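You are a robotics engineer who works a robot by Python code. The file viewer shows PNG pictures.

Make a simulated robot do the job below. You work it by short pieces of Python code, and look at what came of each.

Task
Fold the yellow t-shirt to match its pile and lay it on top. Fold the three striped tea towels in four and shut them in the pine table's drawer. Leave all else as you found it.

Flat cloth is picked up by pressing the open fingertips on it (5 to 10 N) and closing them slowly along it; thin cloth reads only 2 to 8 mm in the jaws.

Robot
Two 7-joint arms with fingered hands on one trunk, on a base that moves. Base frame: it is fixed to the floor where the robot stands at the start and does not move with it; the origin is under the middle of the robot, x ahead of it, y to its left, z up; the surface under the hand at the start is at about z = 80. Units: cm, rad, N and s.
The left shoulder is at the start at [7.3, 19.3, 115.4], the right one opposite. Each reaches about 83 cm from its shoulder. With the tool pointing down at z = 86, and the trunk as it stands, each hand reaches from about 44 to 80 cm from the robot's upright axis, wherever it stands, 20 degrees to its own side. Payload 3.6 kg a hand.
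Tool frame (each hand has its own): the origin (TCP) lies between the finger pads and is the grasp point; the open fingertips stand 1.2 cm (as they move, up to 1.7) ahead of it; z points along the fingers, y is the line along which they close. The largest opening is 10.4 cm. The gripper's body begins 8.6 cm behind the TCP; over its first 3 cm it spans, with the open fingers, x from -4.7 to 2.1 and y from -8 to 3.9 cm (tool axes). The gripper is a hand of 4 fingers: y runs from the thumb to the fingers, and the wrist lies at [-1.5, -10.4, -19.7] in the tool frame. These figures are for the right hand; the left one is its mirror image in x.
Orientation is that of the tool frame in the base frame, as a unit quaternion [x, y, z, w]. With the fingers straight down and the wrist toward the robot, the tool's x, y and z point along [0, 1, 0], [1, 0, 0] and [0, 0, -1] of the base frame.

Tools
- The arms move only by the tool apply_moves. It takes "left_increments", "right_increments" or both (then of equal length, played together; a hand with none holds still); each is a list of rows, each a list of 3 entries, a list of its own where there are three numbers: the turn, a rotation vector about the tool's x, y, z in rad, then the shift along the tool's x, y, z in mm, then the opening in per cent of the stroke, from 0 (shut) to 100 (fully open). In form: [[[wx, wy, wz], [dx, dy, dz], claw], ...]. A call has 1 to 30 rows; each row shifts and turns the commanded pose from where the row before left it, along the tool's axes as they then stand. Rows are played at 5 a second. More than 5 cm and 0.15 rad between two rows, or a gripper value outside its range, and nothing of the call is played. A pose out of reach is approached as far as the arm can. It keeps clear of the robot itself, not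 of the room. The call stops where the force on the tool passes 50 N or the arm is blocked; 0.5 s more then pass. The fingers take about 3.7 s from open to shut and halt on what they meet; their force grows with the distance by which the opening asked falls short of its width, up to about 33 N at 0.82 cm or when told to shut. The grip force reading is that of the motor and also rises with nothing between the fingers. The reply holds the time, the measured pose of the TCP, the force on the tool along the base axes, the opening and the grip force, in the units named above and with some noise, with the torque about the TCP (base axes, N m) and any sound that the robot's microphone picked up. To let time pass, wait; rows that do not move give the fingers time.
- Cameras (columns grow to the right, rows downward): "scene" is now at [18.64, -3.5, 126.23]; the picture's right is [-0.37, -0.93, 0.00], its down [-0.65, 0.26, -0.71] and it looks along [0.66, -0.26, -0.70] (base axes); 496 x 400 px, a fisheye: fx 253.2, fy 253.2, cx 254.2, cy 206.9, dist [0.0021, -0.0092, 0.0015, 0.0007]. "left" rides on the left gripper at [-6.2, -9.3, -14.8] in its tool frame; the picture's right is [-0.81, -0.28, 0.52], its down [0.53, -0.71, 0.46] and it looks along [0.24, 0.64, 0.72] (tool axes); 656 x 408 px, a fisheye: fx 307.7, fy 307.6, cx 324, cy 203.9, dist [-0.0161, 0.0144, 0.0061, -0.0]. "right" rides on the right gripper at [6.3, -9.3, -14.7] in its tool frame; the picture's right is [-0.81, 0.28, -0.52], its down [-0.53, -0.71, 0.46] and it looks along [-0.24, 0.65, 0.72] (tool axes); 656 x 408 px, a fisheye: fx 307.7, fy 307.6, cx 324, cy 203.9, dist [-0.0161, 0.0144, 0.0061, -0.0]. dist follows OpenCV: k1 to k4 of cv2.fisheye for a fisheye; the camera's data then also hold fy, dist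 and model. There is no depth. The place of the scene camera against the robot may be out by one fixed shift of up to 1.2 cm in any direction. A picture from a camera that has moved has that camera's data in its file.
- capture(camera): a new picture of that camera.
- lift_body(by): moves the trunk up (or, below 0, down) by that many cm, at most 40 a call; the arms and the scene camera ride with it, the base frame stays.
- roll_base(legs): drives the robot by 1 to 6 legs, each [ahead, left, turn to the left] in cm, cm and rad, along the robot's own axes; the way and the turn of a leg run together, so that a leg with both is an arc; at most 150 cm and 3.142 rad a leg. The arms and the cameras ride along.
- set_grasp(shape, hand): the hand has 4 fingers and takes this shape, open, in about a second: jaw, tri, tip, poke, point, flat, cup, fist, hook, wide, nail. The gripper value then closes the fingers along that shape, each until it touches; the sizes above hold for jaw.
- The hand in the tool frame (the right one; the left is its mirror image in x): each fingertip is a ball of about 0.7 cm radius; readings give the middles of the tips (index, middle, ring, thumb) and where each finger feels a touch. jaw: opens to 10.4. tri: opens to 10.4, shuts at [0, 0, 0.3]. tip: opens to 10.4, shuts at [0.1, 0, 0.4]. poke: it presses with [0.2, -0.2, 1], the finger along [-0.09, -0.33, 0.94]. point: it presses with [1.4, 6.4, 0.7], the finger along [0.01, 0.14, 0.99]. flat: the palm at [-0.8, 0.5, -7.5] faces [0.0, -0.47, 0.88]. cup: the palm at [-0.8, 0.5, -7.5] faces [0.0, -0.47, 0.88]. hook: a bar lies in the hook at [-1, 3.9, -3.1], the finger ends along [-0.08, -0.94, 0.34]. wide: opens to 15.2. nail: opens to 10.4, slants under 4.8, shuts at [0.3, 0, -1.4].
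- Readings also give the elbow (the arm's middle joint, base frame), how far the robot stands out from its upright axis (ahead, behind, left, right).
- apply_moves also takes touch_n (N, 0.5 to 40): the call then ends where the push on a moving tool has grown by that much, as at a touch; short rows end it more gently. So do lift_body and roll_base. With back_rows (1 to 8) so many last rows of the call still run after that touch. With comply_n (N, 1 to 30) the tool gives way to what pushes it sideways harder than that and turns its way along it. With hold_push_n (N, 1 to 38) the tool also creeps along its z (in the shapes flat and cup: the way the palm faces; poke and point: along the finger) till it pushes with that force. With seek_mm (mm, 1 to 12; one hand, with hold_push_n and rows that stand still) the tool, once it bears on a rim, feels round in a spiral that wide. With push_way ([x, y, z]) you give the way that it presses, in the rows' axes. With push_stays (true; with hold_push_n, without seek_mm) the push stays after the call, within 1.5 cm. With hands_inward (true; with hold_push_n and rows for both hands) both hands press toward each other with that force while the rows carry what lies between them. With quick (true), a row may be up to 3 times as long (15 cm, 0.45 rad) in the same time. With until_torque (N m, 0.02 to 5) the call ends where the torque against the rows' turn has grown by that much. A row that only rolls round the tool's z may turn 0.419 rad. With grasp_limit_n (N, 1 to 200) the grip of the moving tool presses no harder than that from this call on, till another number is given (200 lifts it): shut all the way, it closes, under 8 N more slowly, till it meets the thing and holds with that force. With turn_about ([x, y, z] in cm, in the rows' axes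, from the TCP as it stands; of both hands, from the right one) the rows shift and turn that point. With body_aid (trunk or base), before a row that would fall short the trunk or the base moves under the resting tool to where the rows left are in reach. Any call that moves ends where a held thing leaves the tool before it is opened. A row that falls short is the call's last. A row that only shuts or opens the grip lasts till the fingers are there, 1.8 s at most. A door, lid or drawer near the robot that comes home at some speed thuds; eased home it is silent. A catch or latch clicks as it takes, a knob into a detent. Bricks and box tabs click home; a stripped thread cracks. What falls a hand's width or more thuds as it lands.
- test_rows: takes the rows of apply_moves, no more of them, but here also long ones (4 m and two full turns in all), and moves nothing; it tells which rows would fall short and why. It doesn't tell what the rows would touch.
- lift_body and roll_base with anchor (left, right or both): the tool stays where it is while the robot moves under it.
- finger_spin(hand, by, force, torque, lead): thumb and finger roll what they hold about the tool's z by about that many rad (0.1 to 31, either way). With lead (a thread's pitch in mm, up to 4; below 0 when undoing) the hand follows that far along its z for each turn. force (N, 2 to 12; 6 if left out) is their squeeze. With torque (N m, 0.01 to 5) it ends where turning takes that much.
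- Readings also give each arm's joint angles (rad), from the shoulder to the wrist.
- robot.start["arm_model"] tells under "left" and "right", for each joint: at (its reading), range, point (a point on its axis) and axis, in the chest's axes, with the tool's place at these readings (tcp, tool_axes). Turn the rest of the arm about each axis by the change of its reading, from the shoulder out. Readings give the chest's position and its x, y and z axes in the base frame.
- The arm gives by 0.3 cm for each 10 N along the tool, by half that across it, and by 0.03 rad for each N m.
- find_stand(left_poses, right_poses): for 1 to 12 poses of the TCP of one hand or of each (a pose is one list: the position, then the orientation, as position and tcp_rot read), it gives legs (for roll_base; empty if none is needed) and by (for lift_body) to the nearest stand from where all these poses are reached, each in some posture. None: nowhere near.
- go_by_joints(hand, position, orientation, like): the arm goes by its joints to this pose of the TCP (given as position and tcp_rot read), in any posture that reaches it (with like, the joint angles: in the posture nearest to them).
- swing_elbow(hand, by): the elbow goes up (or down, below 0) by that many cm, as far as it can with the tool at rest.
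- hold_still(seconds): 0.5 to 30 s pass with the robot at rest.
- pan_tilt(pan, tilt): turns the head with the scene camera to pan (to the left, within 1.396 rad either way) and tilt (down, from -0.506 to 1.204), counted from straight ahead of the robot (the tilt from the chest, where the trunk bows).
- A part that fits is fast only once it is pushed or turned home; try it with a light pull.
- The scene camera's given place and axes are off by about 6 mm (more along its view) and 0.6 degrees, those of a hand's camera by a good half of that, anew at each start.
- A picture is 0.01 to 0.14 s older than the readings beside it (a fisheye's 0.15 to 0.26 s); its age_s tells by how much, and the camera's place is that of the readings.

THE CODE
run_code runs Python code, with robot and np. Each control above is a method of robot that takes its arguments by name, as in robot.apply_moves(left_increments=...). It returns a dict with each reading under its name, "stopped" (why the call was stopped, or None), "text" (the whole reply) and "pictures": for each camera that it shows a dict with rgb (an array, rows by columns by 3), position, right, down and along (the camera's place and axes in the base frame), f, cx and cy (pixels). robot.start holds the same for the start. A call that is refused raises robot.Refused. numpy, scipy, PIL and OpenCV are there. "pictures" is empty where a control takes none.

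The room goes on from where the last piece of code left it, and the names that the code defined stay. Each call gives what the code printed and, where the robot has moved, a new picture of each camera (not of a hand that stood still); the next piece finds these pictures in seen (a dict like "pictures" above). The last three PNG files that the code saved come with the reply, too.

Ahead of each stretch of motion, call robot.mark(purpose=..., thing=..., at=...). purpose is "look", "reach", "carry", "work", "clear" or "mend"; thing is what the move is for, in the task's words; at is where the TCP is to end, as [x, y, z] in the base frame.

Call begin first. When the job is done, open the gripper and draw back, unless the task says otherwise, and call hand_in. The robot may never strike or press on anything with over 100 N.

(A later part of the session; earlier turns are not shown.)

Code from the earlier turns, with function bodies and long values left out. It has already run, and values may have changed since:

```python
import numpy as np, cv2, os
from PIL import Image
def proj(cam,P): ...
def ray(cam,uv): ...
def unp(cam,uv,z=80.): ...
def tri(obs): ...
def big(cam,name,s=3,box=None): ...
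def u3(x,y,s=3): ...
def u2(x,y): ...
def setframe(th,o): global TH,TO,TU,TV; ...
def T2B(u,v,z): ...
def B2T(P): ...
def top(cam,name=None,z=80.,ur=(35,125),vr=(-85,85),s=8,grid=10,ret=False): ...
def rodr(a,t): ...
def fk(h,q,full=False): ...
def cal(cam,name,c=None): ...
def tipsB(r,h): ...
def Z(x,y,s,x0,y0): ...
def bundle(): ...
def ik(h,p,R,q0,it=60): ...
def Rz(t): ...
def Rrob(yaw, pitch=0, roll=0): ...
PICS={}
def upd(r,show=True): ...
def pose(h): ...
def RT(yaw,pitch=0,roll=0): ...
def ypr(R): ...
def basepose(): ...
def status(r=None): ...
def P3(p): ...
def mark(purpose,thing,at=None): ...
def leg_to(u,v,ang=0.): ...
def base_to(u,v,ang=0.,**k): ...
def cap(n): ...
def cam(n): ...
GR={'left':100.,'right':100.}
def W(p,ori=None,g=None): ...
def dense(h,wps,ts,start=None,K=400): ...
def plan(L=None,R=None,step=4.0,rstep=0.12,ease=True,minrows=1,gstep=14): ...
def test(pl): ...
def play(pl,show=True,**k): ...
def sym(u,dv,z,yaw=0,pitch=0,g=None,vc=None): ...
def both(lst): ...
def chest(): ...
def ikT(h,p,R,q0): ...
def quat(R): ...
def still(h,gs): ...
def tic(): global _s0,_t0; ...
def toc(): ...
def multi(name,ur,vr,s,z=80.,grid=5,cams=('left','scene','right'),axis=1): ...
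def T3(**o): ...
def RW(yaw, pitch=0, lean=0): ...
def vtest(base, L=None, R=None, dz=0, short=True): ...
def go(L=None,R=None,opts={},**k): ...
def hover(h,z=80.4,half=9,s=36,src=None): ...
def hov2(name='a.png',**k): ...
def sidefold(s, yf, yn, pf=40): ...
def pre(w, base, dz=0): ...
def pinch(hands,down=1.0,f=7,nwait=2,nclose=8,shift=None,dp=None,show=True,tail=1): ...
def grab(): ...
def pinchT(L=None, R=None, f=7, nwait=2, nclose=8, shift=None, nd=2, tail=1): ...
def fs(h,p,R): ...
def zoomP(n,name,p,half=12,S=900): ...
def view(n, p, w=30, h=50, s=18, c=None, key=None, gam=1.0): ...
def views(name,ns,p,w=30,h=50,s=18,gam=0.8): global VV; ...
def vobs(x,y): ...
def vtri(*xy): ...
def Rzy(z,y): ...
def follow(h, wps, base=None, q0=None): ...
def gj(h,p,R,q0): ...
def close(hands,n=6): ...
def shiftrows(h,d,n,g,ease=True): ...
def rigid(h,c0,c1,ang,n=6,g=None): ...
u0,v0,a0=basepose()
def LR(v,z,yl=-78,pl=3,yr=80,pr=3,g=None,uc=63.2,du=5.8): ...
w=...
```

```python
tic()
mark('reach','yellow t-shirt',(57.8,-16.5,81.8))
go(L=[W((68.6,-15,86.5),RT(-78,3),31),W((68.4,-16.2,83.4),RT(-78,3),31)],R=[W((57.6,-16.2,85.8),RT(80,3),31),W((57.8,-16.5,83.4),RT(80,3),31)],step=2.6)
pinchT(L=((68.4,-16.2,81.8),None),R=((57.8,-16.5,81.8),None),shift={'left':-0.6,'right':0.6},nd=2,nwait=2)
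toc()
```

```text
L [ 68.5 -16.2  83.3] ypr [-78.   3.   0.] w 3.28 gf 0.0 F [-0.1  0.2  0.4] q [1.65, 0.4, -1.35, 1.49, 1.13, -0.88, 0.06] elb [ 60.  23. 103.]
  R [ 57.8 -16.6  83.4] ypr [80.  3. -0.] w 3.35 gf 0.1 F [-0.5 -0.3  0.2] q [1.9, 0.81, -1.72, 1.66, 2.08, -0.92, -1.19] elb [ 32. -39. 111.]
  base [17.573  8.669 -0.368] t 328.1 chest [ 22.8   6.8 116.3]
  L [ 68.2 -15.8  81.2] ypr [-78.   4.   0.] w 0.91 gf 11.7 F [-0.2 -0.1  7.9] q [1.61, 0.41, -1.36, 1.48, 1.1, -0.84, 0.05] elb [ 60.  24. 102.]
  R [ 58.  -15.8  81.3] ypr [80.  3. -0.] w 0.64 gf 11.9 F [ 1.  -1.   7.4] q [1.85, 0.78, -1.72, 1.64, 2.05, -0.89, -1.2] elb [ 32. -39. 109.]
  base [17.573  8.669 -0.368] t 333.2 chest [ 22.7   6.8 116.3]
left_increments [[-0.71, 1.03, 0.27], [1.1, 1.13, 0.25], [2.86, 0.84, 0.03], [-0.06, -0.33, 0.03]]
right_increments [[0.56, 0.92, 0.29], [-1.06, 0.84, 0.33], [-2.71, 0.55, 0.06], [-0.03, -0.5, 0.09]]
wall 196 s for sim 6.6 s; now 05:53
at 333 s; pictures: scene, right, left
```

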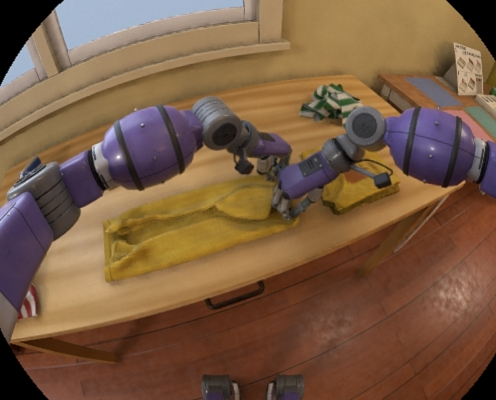

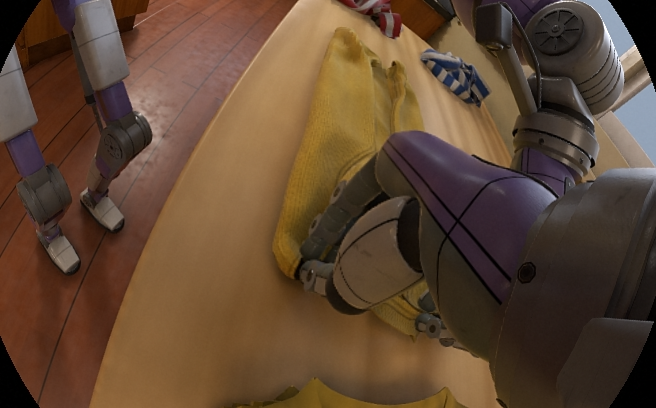

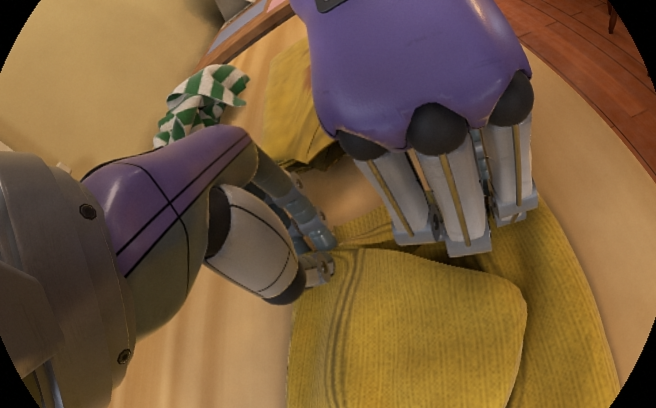

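```python
tic()
def LR(v,z,yl=-78,pl=3,yr=80,pr=3,g=None,uc=63.2,du=5.35):
    return W((uc+du,v,z),RT(yl,pl),g),W((uc-du,v,z),RT(yr,pr),g)
mark('carry','yellow t-shirt',(57.9,-50,94))
go(**both([LR(-16.3,86),LR(-20,94)]),step=2.5)
u0,v0,a0=basepose()
base_to(u0+0.3,v0-30,a0)
toc()
```

```text
L [ 68.5 -20.   93.5] ypr [-78.   3.  -0.] w 0.69 gf 11.8 F [-0.7  0.4  0.1] q [1.83, 0.3, -1.28, 1.44, 1.24, -1.05, 0.1] elb [ 61.  19. 108.]
  R [ 57.8 -20.   93.7] ypr [80.  3.  0.] w 0.52 gf 11.8 F [-0.5  0.2 -0.4] q [2.06, 0.89, -1.62, 1.68, 2.17, -1.16, -1.12] elb [ 30. -41. 115.]
  base [17.573  8.669 -0.368] t 335.1 chest [ 22.8   6.7 116.3]
  L [ 68.4 -50.9  93.5] ypr [-78.   3.  -0.] w 0.67 gf 11.6 F [-0.2  0.2  0.1] q [1.83, 0.3, -1.28, 1.44, 1.24, -1.05, 0.1] elb [ 62. -11. 108.]
  R [ 57.7 -50.8  93.6] ypr [80.  3.  0.] w 0.52 gf 12.4 F [-0.7 -0.2 -0.4] q [2.06, 0.89, -1.62, 1.68, 2.17, -1.16, -1.12] elb [ 30. -71. 115.]
  base [ 18.193 -22.062  -0.375] t 338.5 chest [ 22.8 -23.8 116.3]
wall 172 s for sim 5.3 s; now 05:56
at 339 s; pictures: scene, right, left
```

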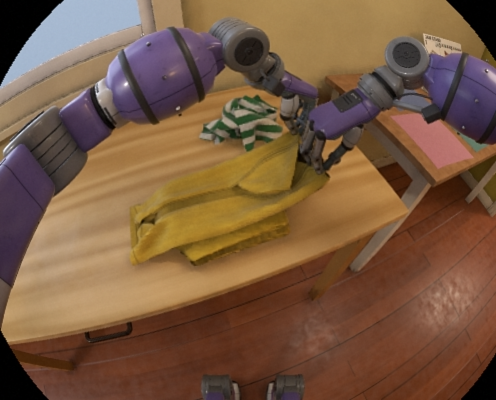

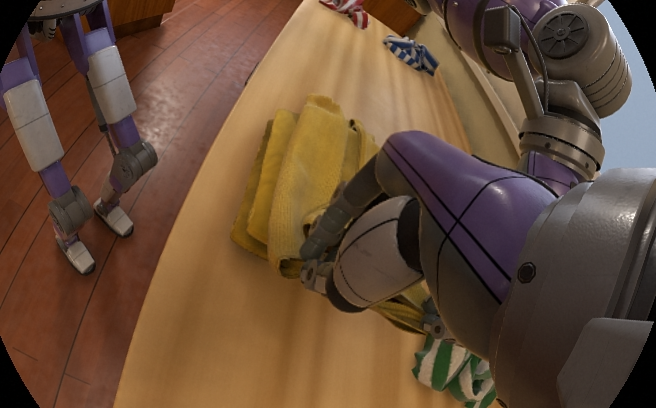

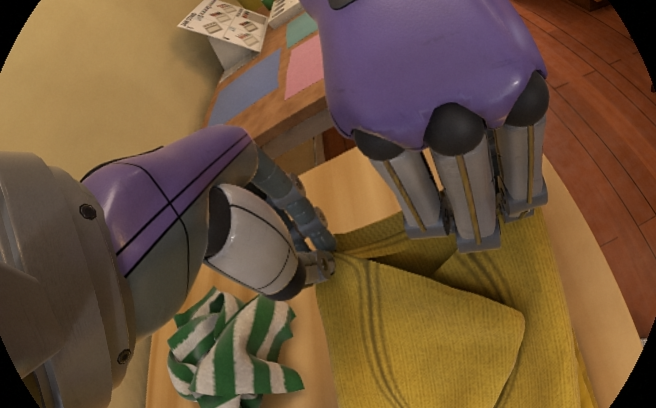

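```python
grab(); tic()
a=top(cam('scene'),None,80.8,(48,80),(-60,0),20,5,True); b=top(cam('scene'),None,83.4,(48,80),(-60,0),20,5,True)
Image.fromarray(np.concatenate([a,b],0)).save('a.png')
big(PICS['scene'],'b.png',5,(115,110,345,280))
big(PICS['right'],'c.png',4,(210,70,450,340))
toc()
```

```text
wall 1 s for sim 0.0 s; now 05:57
at 339 s; pictures: a.png, b.png, c.png
```

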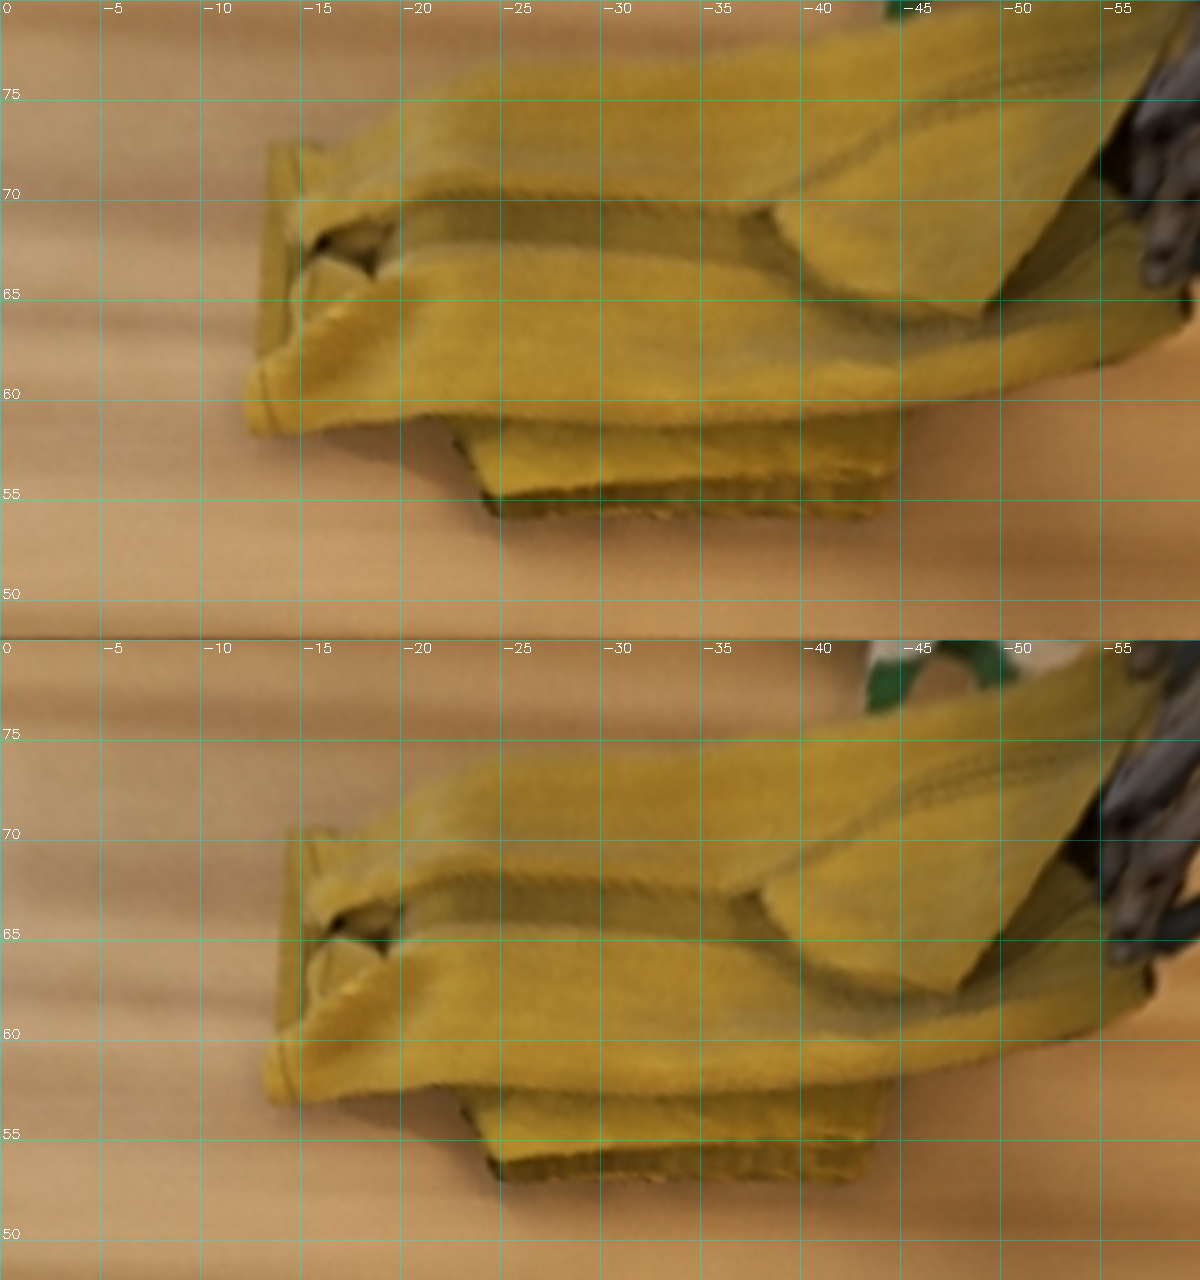

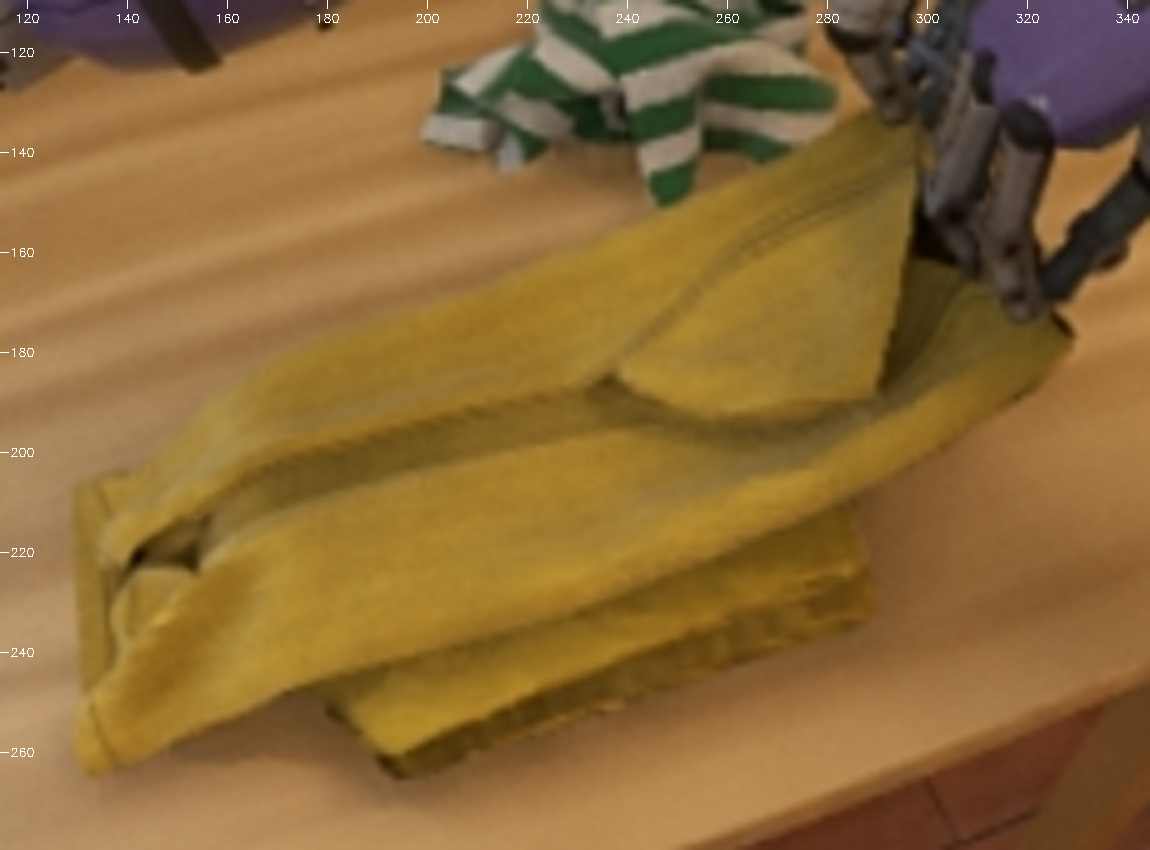

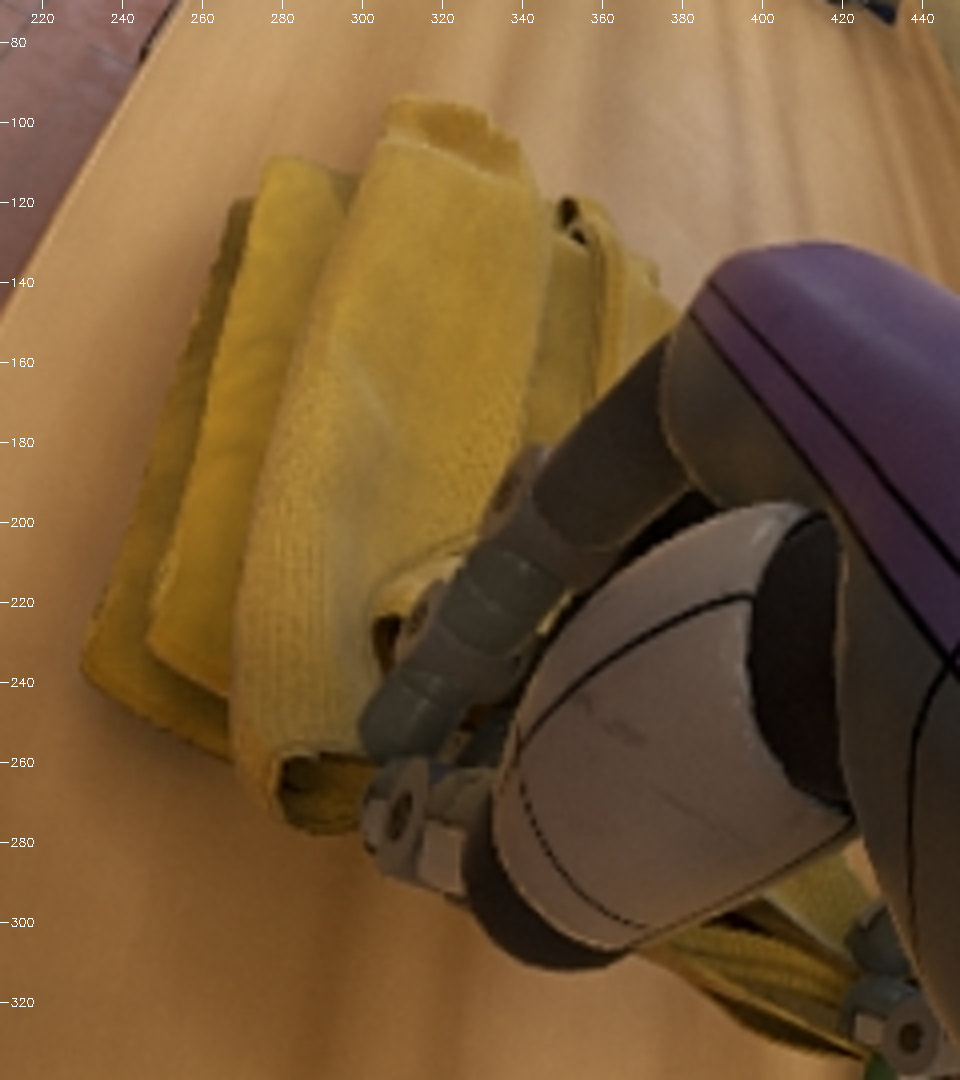

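```python
tic()
mark('carry','yellow t-shirt',(56,-60,97))
go(**both([LR(-54,95,uc=61.3),LR(-60,97,uc=61.0)]),step=2.0)
toc()
```

```text
L [ 66.3 -60.1  97. ] ypr [-78.   3.   0.] w 0.67 gf 11.9 F [-0.1  0.2  0.1] q [1.92, -0.02, -1.26, 1.11, 1.22, -1.07, 0.09] elb [ 59. -21. 111.]
  R [ 55.6 -60.1  97. ] ypr [80.  3.  0.] w 0.52 gf 11.9 F [-0.4  0.  -0.3] q [2.09, 1.01, -1.56, 1.51, 2.25, -1.39, -1.32] elb [ 26. -73. 116.]
  base [ 18.181 -22.088  -0.375] t 340.9 chest [ 22.8 -23.9 116.4]
wall 79 s for sim 2.4 s; now 05:58
at 341 s; pictures: scene, right, left
```

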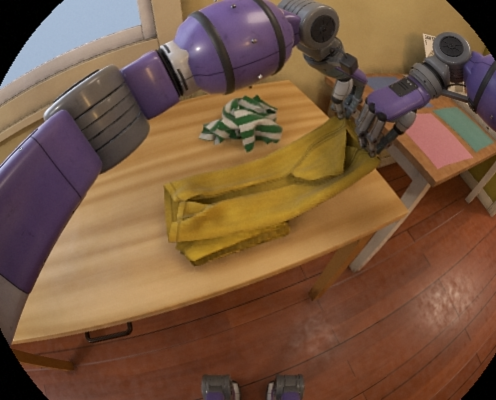

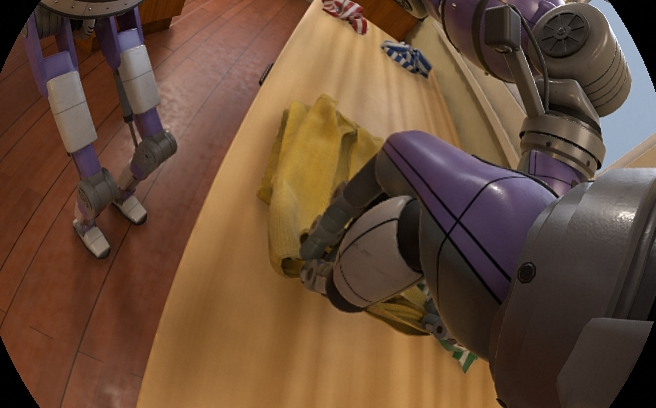

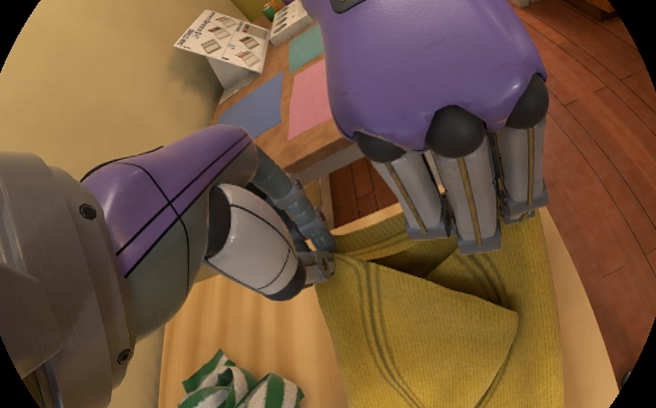

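```python
grab(); tic()
a=top(cam('scene'),None,83.6,(48,80),(-62,-10),22,5,True); b=top(cam('right'),None,83.6,(48,80),(-62,-10),22,5,True)
Image.fromarray(np.concatenate([a,b],0)).save('a.png')
big(PICS['scene'],'b.png',5,(145,100,375,280))
toc()
```

```text
wall 1 s for sim 0.0 s; now 05:58
at 341 s; pictures: a.png, b.png
```

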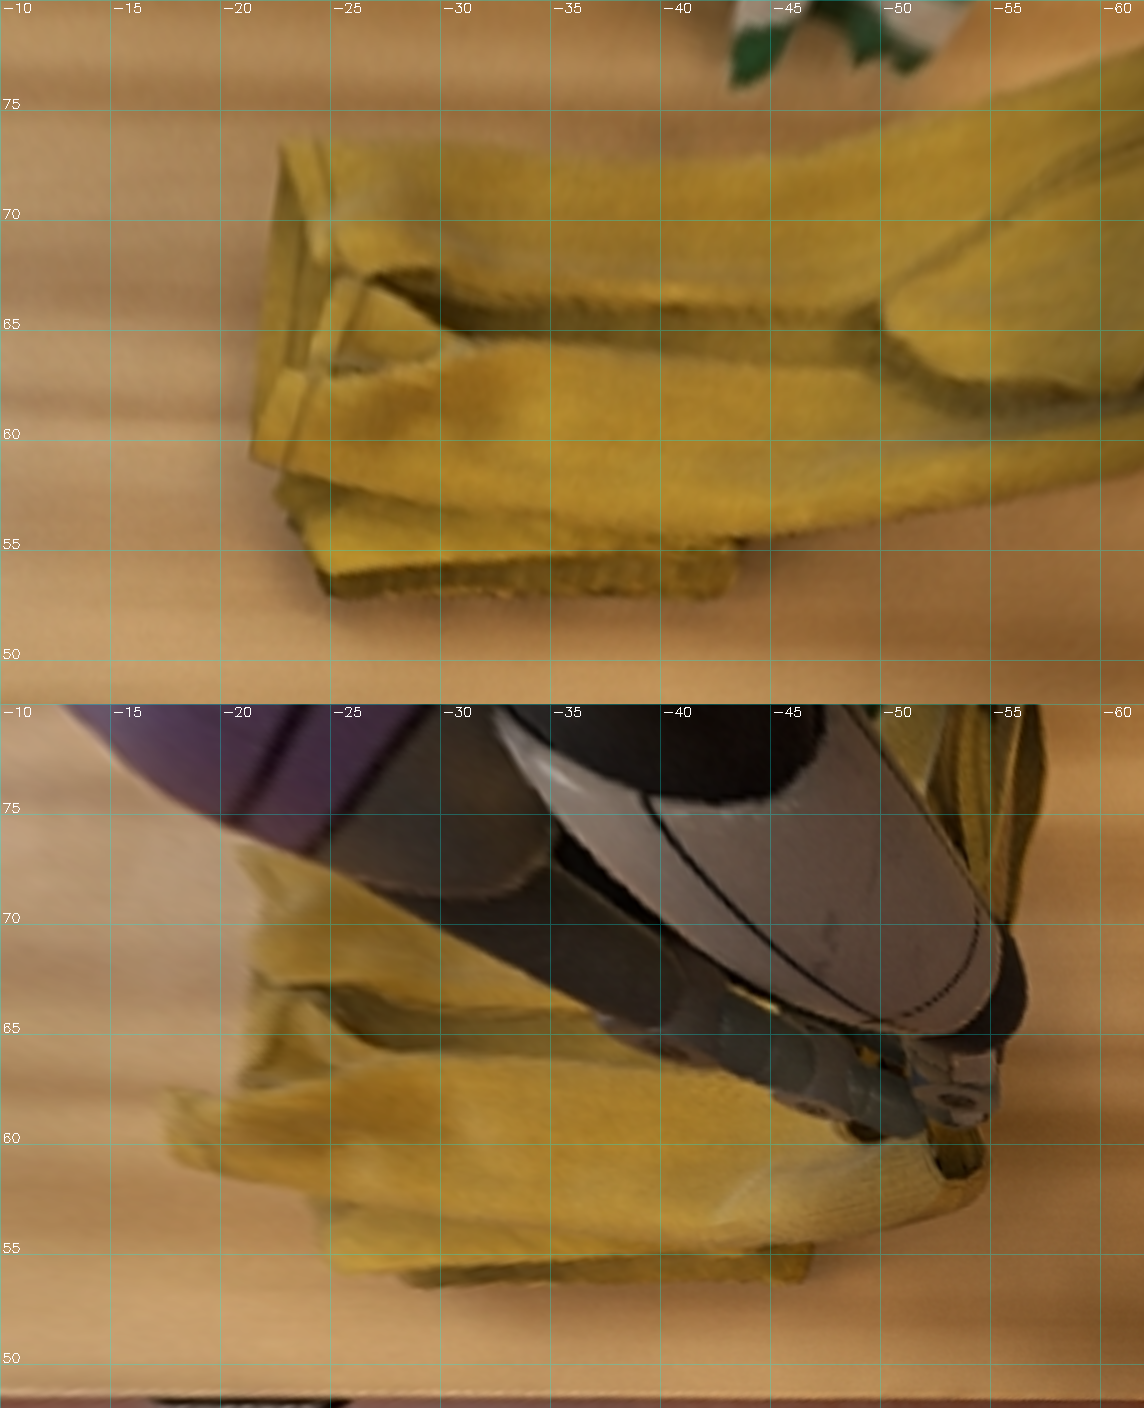

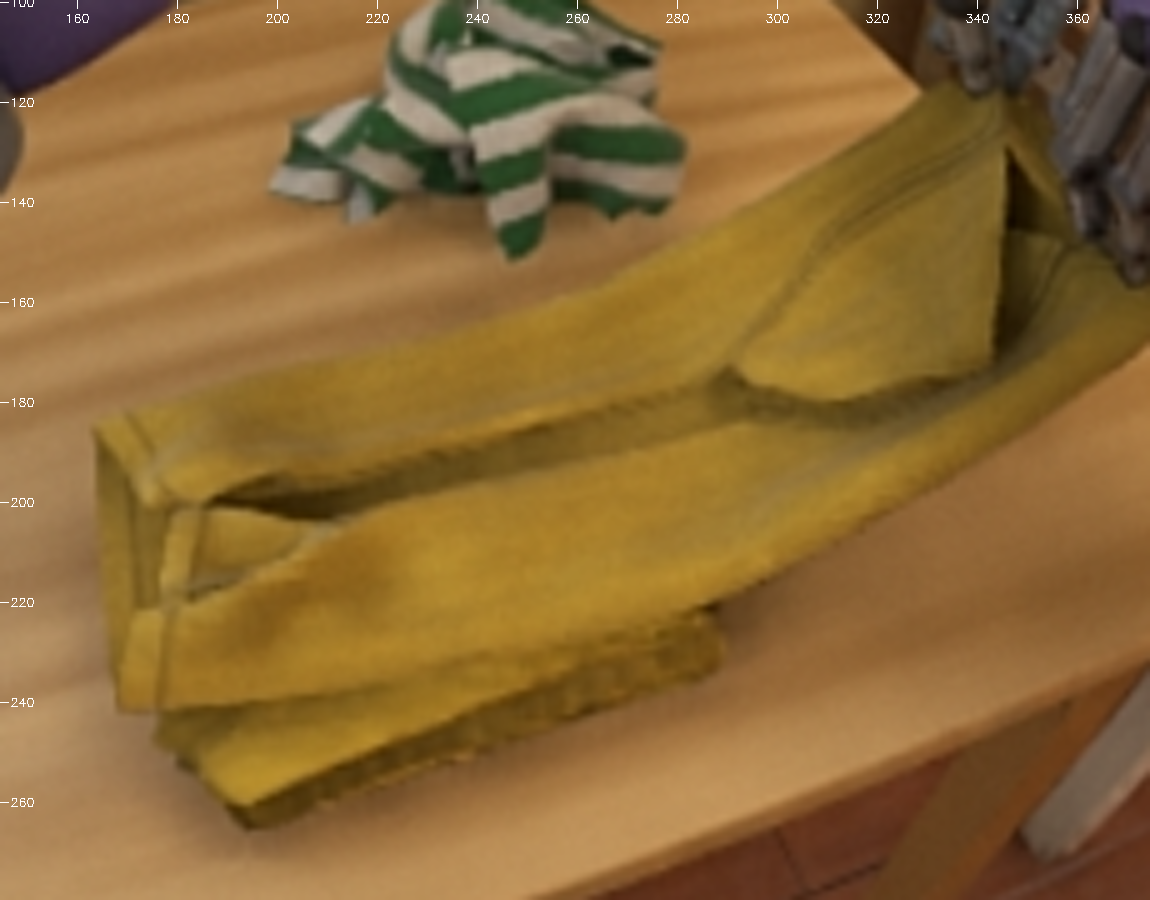

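```python
tic()
mark('work','yellow t-shirt',(57.3,-24.3,88))
go(**both([LR(-62.2,97.3,uc=61.2)]),step=1.5)
go(**both([LR(-54,101.5,uc=62.5),LR(-44,103,pl=8,pr=-3,uc=63.2),LR(-34,98.5,pl=20,pr=-13,yr=82,uc=63),LR(-27,91.5,pl=30,pr=-22,yr=84,uc=62.8),LR(-24.5,88,pl=35,pr=-25,yr=85,uc=62.7)]),step=2.4)
toc()
```

```text
L [ 66.5 -62.1  97.3] ypr [-78.   3.   0.] w 0.67 gf 12.0 F [-0.2  0.2  0.1] q [1.98, -0.09, -1.34, 0.97, 1.31, -1.02, 0.05] elb [ 58. -23. 113.]
  R [ 55.8 -62.2  97.3] ypr [80.  3. -0.] w 0.52 gf 11.6 F [-0.5 -0.3 -0.3] q [2.1, 1.01, -1.55, 1.44, 2.26, -1.44, -1.37] elb [ 26. -73. 116.]
  base [ 18.181 -22.088  -0.375] t 342.0 chest [ 22.8 -23.9 116.2]
  L [ 68.  -24.6  87.9] ypr [-78.  35.  -0.] w 0.67 gf 11.9 F [-0.4 -0.3  0.8] q [0.94, 1.23, -0.82, 1.97, 2.33, -0.35, -1.27] elb [ 48.  18. 105.]
  R [ 57.3 -24.5  87.9] ypr [ 85. -25.  -0.] w 0.5 gf 11.7 F [-0.1 -0.6  0.2] q [2.22, -0.0, -1.88, 1.66, 1.74, -1.05, -0.24] elb [ 47. -51. 119.]
  base [ 18.181 -22.088  -0.375] t 346.8 chest [ 22.8 -23.9 116.3]
wall 227 s for sim 5.9 s; now 06:02
at 347 s; pictures: scene, right, left
```

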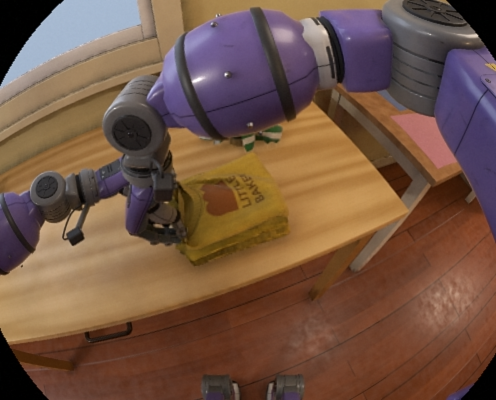

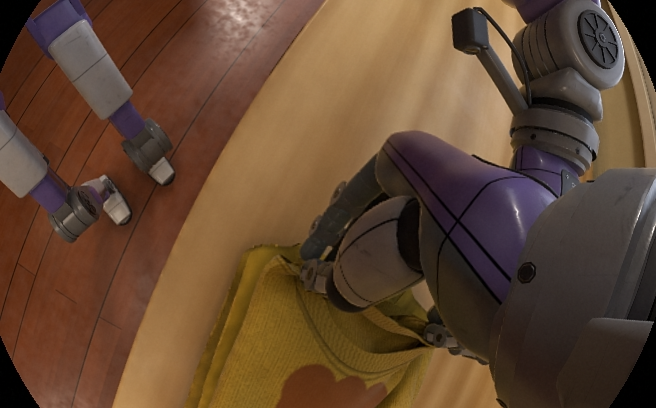

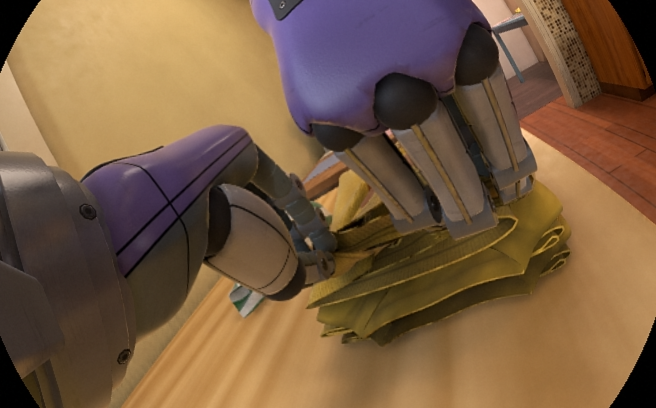

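```python
grab(); tic()
multi('a.png',(48,80),(-52,-14),16,85)
big(PICS['scene'],'b.png',5,(130,130,330,290))
toc()
```

```text
wall 1 s for sim 0.0 s; now 06:02
at 347 s; pictures: a.png, b.png
```

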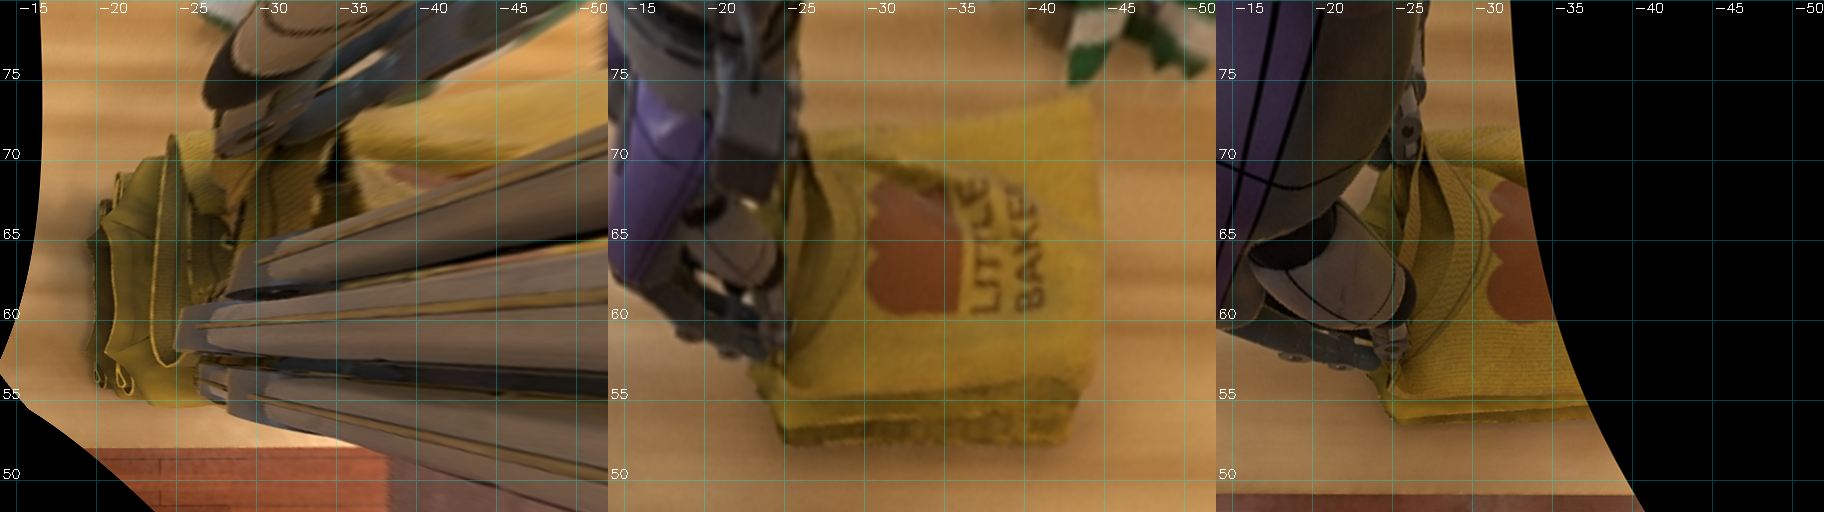

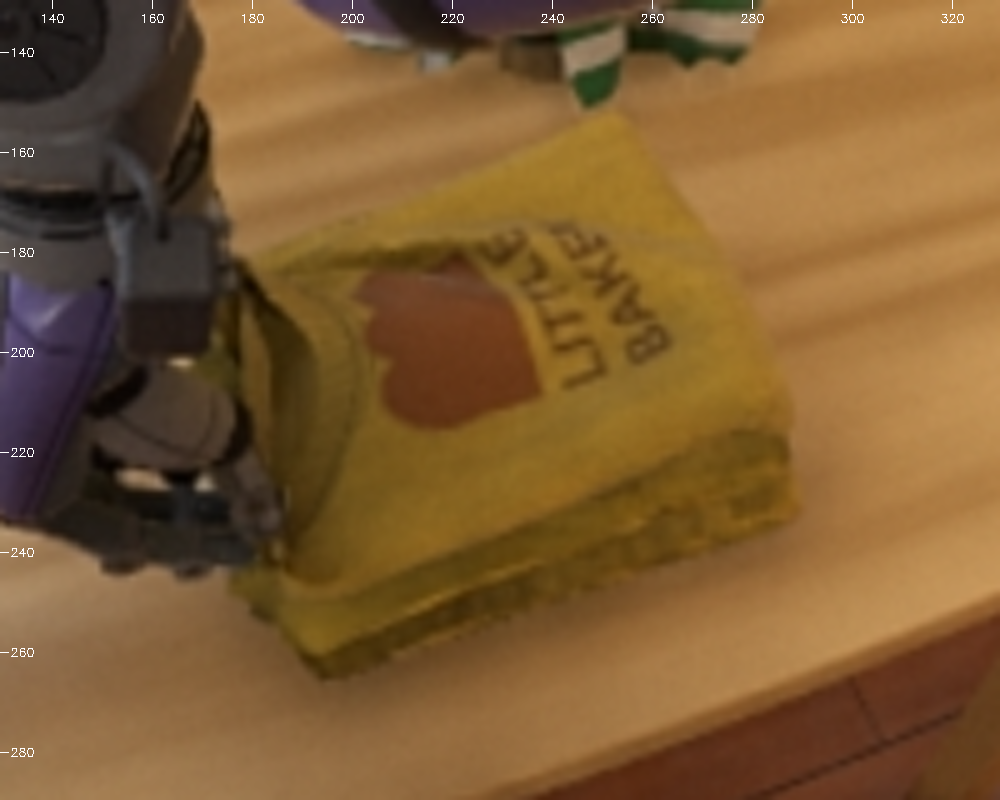

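```python
tic()
mark('clear','yellow t-shirt',(57,-13,94))
k=dict(uc=62.7,du=5.6)
go(**both([LR(-24.2,86.7,pl=35,pr=-25,yr=85,g=0,**k),LR(-23.4,86.5,pl=32,pr=-22,yr=85,g=20,**k),LR(-21,86.5,pl=24,pr=-15,yr=85,g=24,**k),LR(-18,87,pl=16,pr=-8,yr=83,g=26,**k),LR(-14,93,pl=8,pr=0,yr=75,yl=-70,g=30,uc=63,du=7)]),step=1.8,gstep=6)
toc()
```

```text
L [ 69.9 -14.   92.9] ypr [-70.   8.  -0.] w 2.93 gf 0.2 F [-0.1  0.2  0.1] q [1.38, 1.47, -0.99, 2.04, 1.76, -0.76, -0.43] elb [ 48.  20. 113.]
  R [ 56. -14.  93.] ypr [75.  0.  0.] w 3.05 gf 0.1 F [-0.6 -0.2 -0.2] q [2.2, 0.02, -1.78, 1.81, 1.57, -0.7, 0.13] elb [ 47. -52. 119.]
  base [ 18.181 -22.088  -0.375] t 349.9 chest [ 22.8 -23.9 116.7]
wall 98 s for sim 3.1 s; now 06:04
at 350 s; pictures: scene, right, left
```

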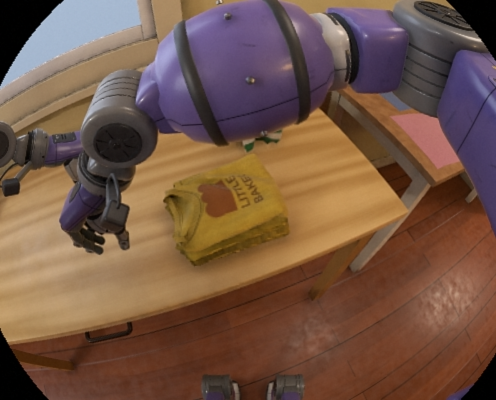

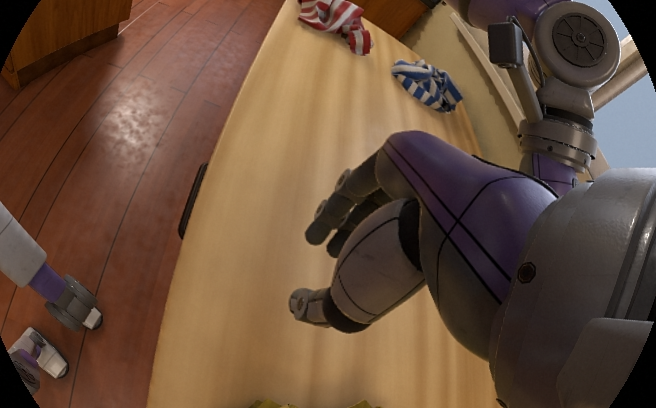

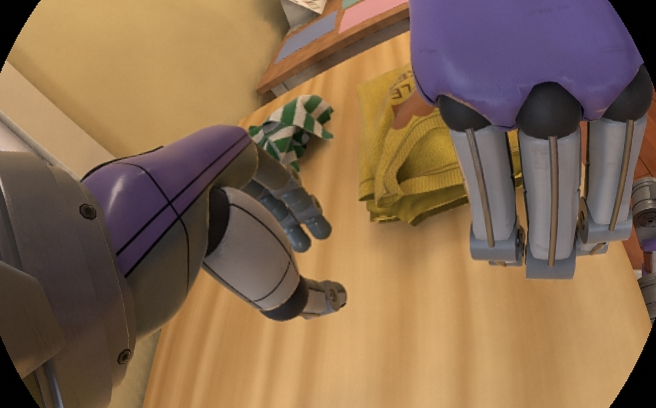

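```python
grab(); tic()
multi('a.png',(48,80),(-52,-14),16,85.3)
views('b.png',['left','scene','right'],(63,-33,84),w=32,h=26,s=20)
toc()
```

```text
wall 1 s for sim 0.0 s; now 06:04
at 350 s; pictures: a.png, b.png
```

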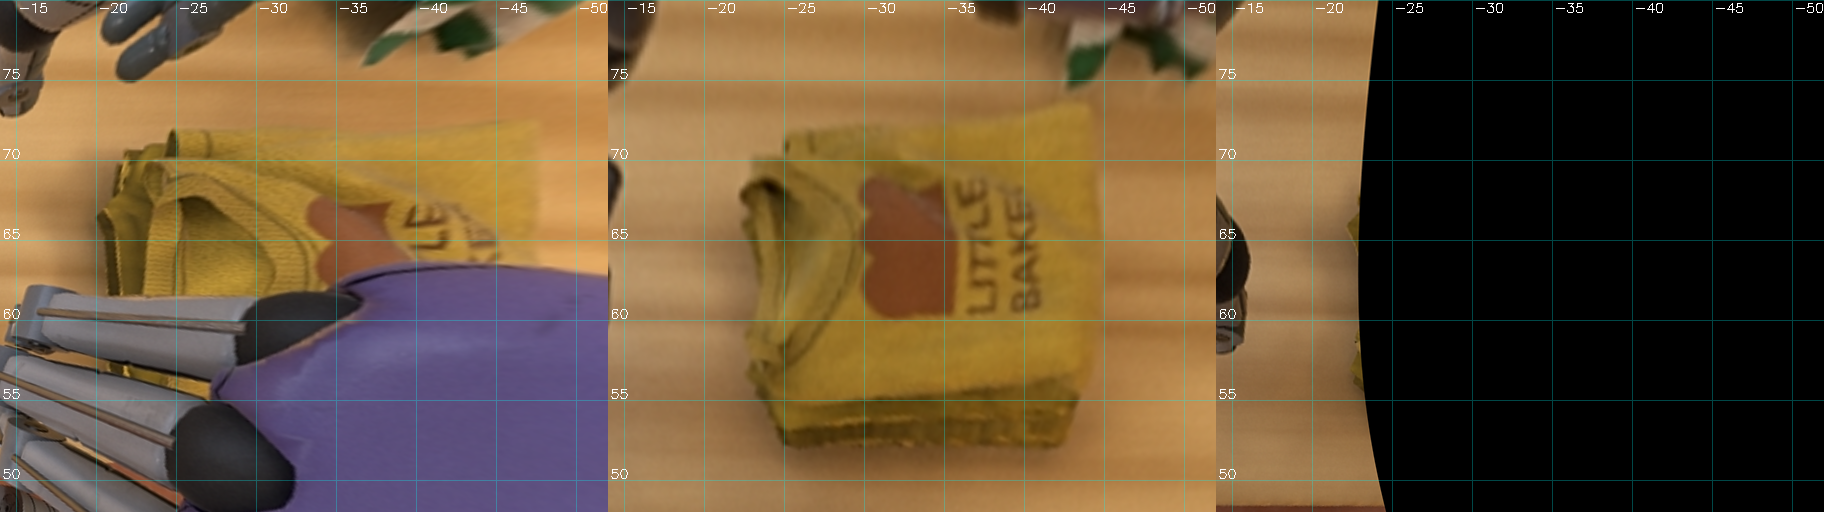

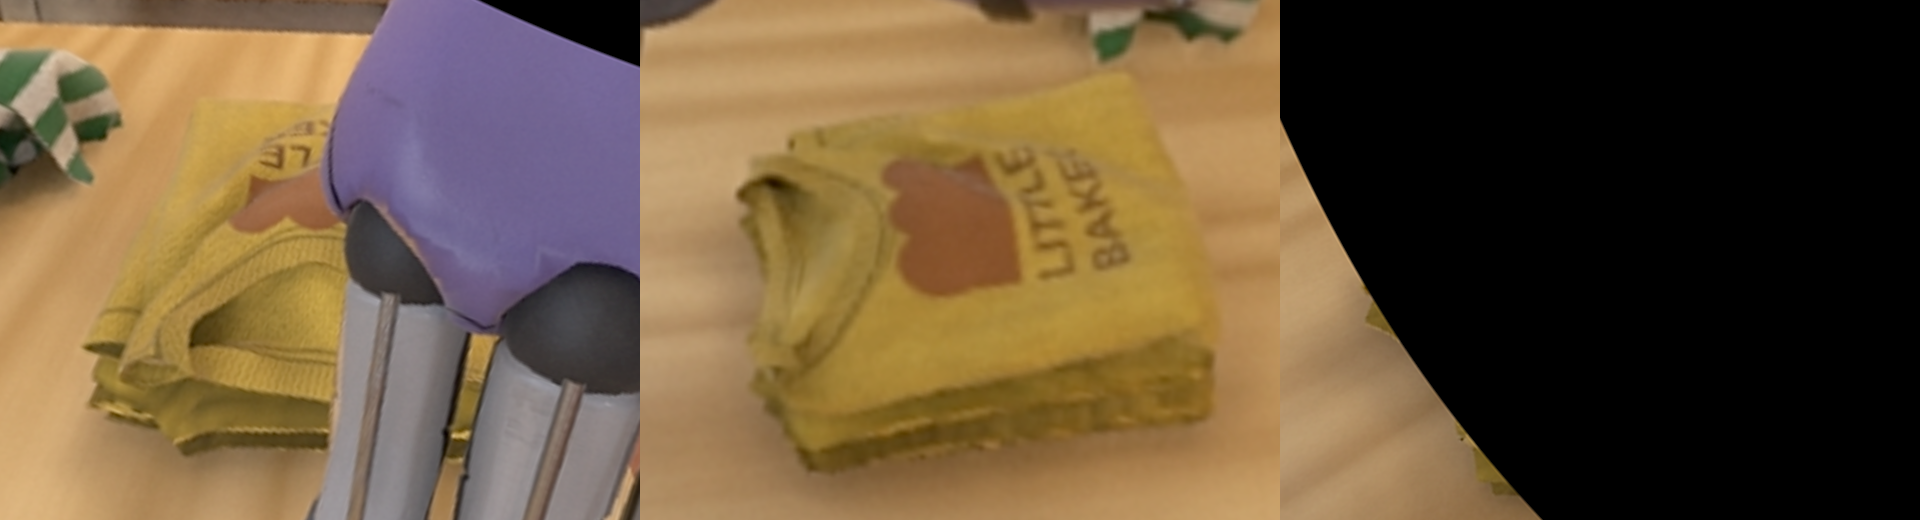

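```python
views('b.png',['left','scene'],(66,-32,86),w=26,h=20,s=36)
```

```text
at 350 s; pictures: b.png
```

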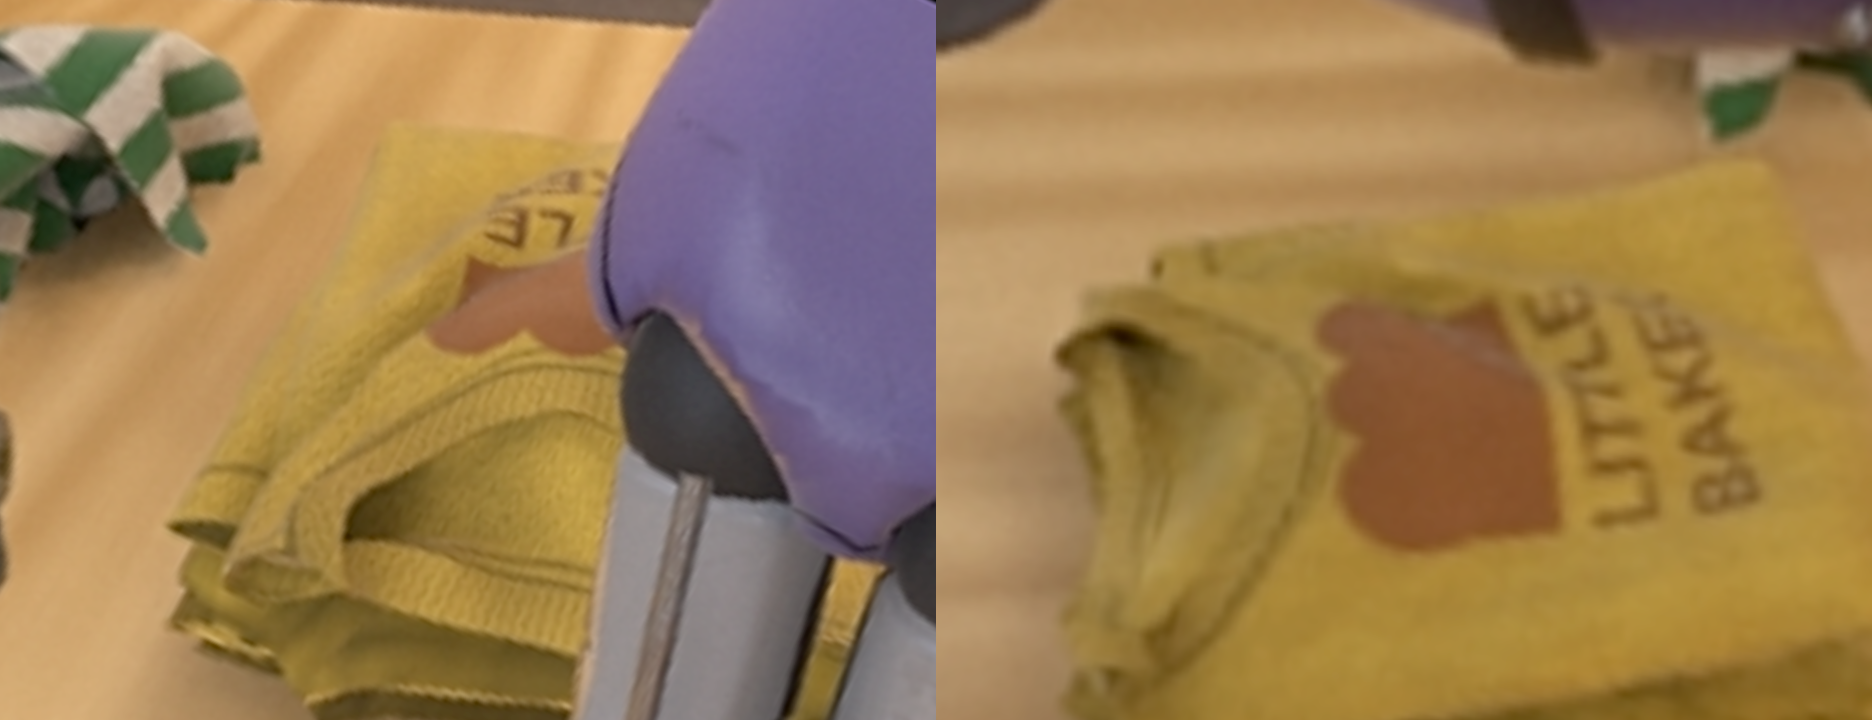

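```python
vtri((468,257),(1497,298)); vtri((525,331),(1348,358)); vtri((388,128),(1758,165)); vtri((170,525),(1155,255)); vtri((345,538),(1110,335)); vtri((568,243),(1570,370))
```

```text
[ 66.6 -34.6  87.7] [[0.1, 0.0], [-0.0, -0.1]]
[ 64.2 -30.4  88.4] [[-0.3, -0.1], [-0.0, 0.1]]
[ 71.3 -43.1  87.3] [[-0.1, -0.1], [0.0, 0.1]]
[ 72.  -25.1  84.8] [[1.1, 0.4], [-0.0, -0.6]]
[ 67.1 -24.   86.7] [[-0.3, -0.1], [-0.0, 0.2]]
[ 63.9 -36.2  87.5] [[-0.0, -0.0], [-0.0, 0.0]]
at 350 s; pictures: none, as the robot has not moved
```

```python
tic()
mark('work','yellow t-shirt',(63,-32,79))
r=upd(robot.set_grasp(shape='flat',hand='right'),False); GR['right']=100
print(r['text'][:600] if isinstance(r,dict) else '')
status()
go(R=[W((59,-25,90),RT(30,18),100),W((63,-32.3,85.5),RT(0,28),100),W((63,-32.3,82),RT(0,28),100)],step=3.5,rstep=0.14)
toc()
```

```text
time_s: 350.8
left_position: [60.77, -37.43, 92.99]
left_tcp_rot: [0.998, -0.004, -0.002, 0.07]
left_contact_force: [0.0, 0.4, 0.1]
left_ft_torque: [-0.04, -0.01, -0.01]
left_gripper_width: 2.93
left_finger_force: 0.1
left_shape: jaw
left_fingertips: [[-0.61, 2.18, 0.51], [1.11, 2.12, 0.34], [2.76, 2.18, 0.08], [0.05, -2.26, 0.37]]
left_joint angles: [1.386, 1.466, -0.99, 2.044, 1.765, -0.766, -0.431]
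left_elbow: [51.6, 2.4, 113.3]
right_position: [47.64, -32.63, 92.99]
right_tcp_rot: [0.302, 0.953, 0.001, -0.002]
right_contact_force: [-0.7, -0.3, 0.0]
right_ft_torque: [0.04, -0.11, -0.05]
rig
  L [ 70. -14.  93.] ypr [-70.   8.  -0.] w 2.93 gf 0.1 F [-0.1  0.4  0.1] q [1.39, 1.47, -0.99, 2.04, 1.76, -0.77, -0.43] elb [ 48.  20. 113.]
  R [ 56. -14.  93.] ypr [75.  0.  0.] w 9.6 gf 0.1 F [-0.6 -0.5  0. ] q [2.2, 0.02, -1.78, 1.81, 1.57, -0.7, 0.13] elb [ 47. -52. 119.]
  base [ 18.181 -22.088  -0.375] t 350.8 chest [ 22.8 -23.9 116.6]
  L [ 70. -14.  93.] ypr [-70.   8.  -0.] w 2.93 gf 0.1 F [ 0.1 -0.1  0.3] q [1.39, 1.47, -0.98, 2.05, 1.77, -0.77, -0.43] elb [ 48.  20. 113.]
  R [ 62.9 -32.3  82. ] ypr [ 0. 28. -0.] w 9.6 gf 0.1 F [-0.4 -0.   0.4] q [1.55, 0.43, -1.8, 2.09, -0.23, -1.36, 1.6] elb [ 37. -61. 100.]
  base [ 18.181 -22.088  -0.375] t 353.7 chest [ 22.8 -23.9 116.3]
wall 18 s for sim 3.8 s; now 06:06
at 354 s; pictures: scene, right
```

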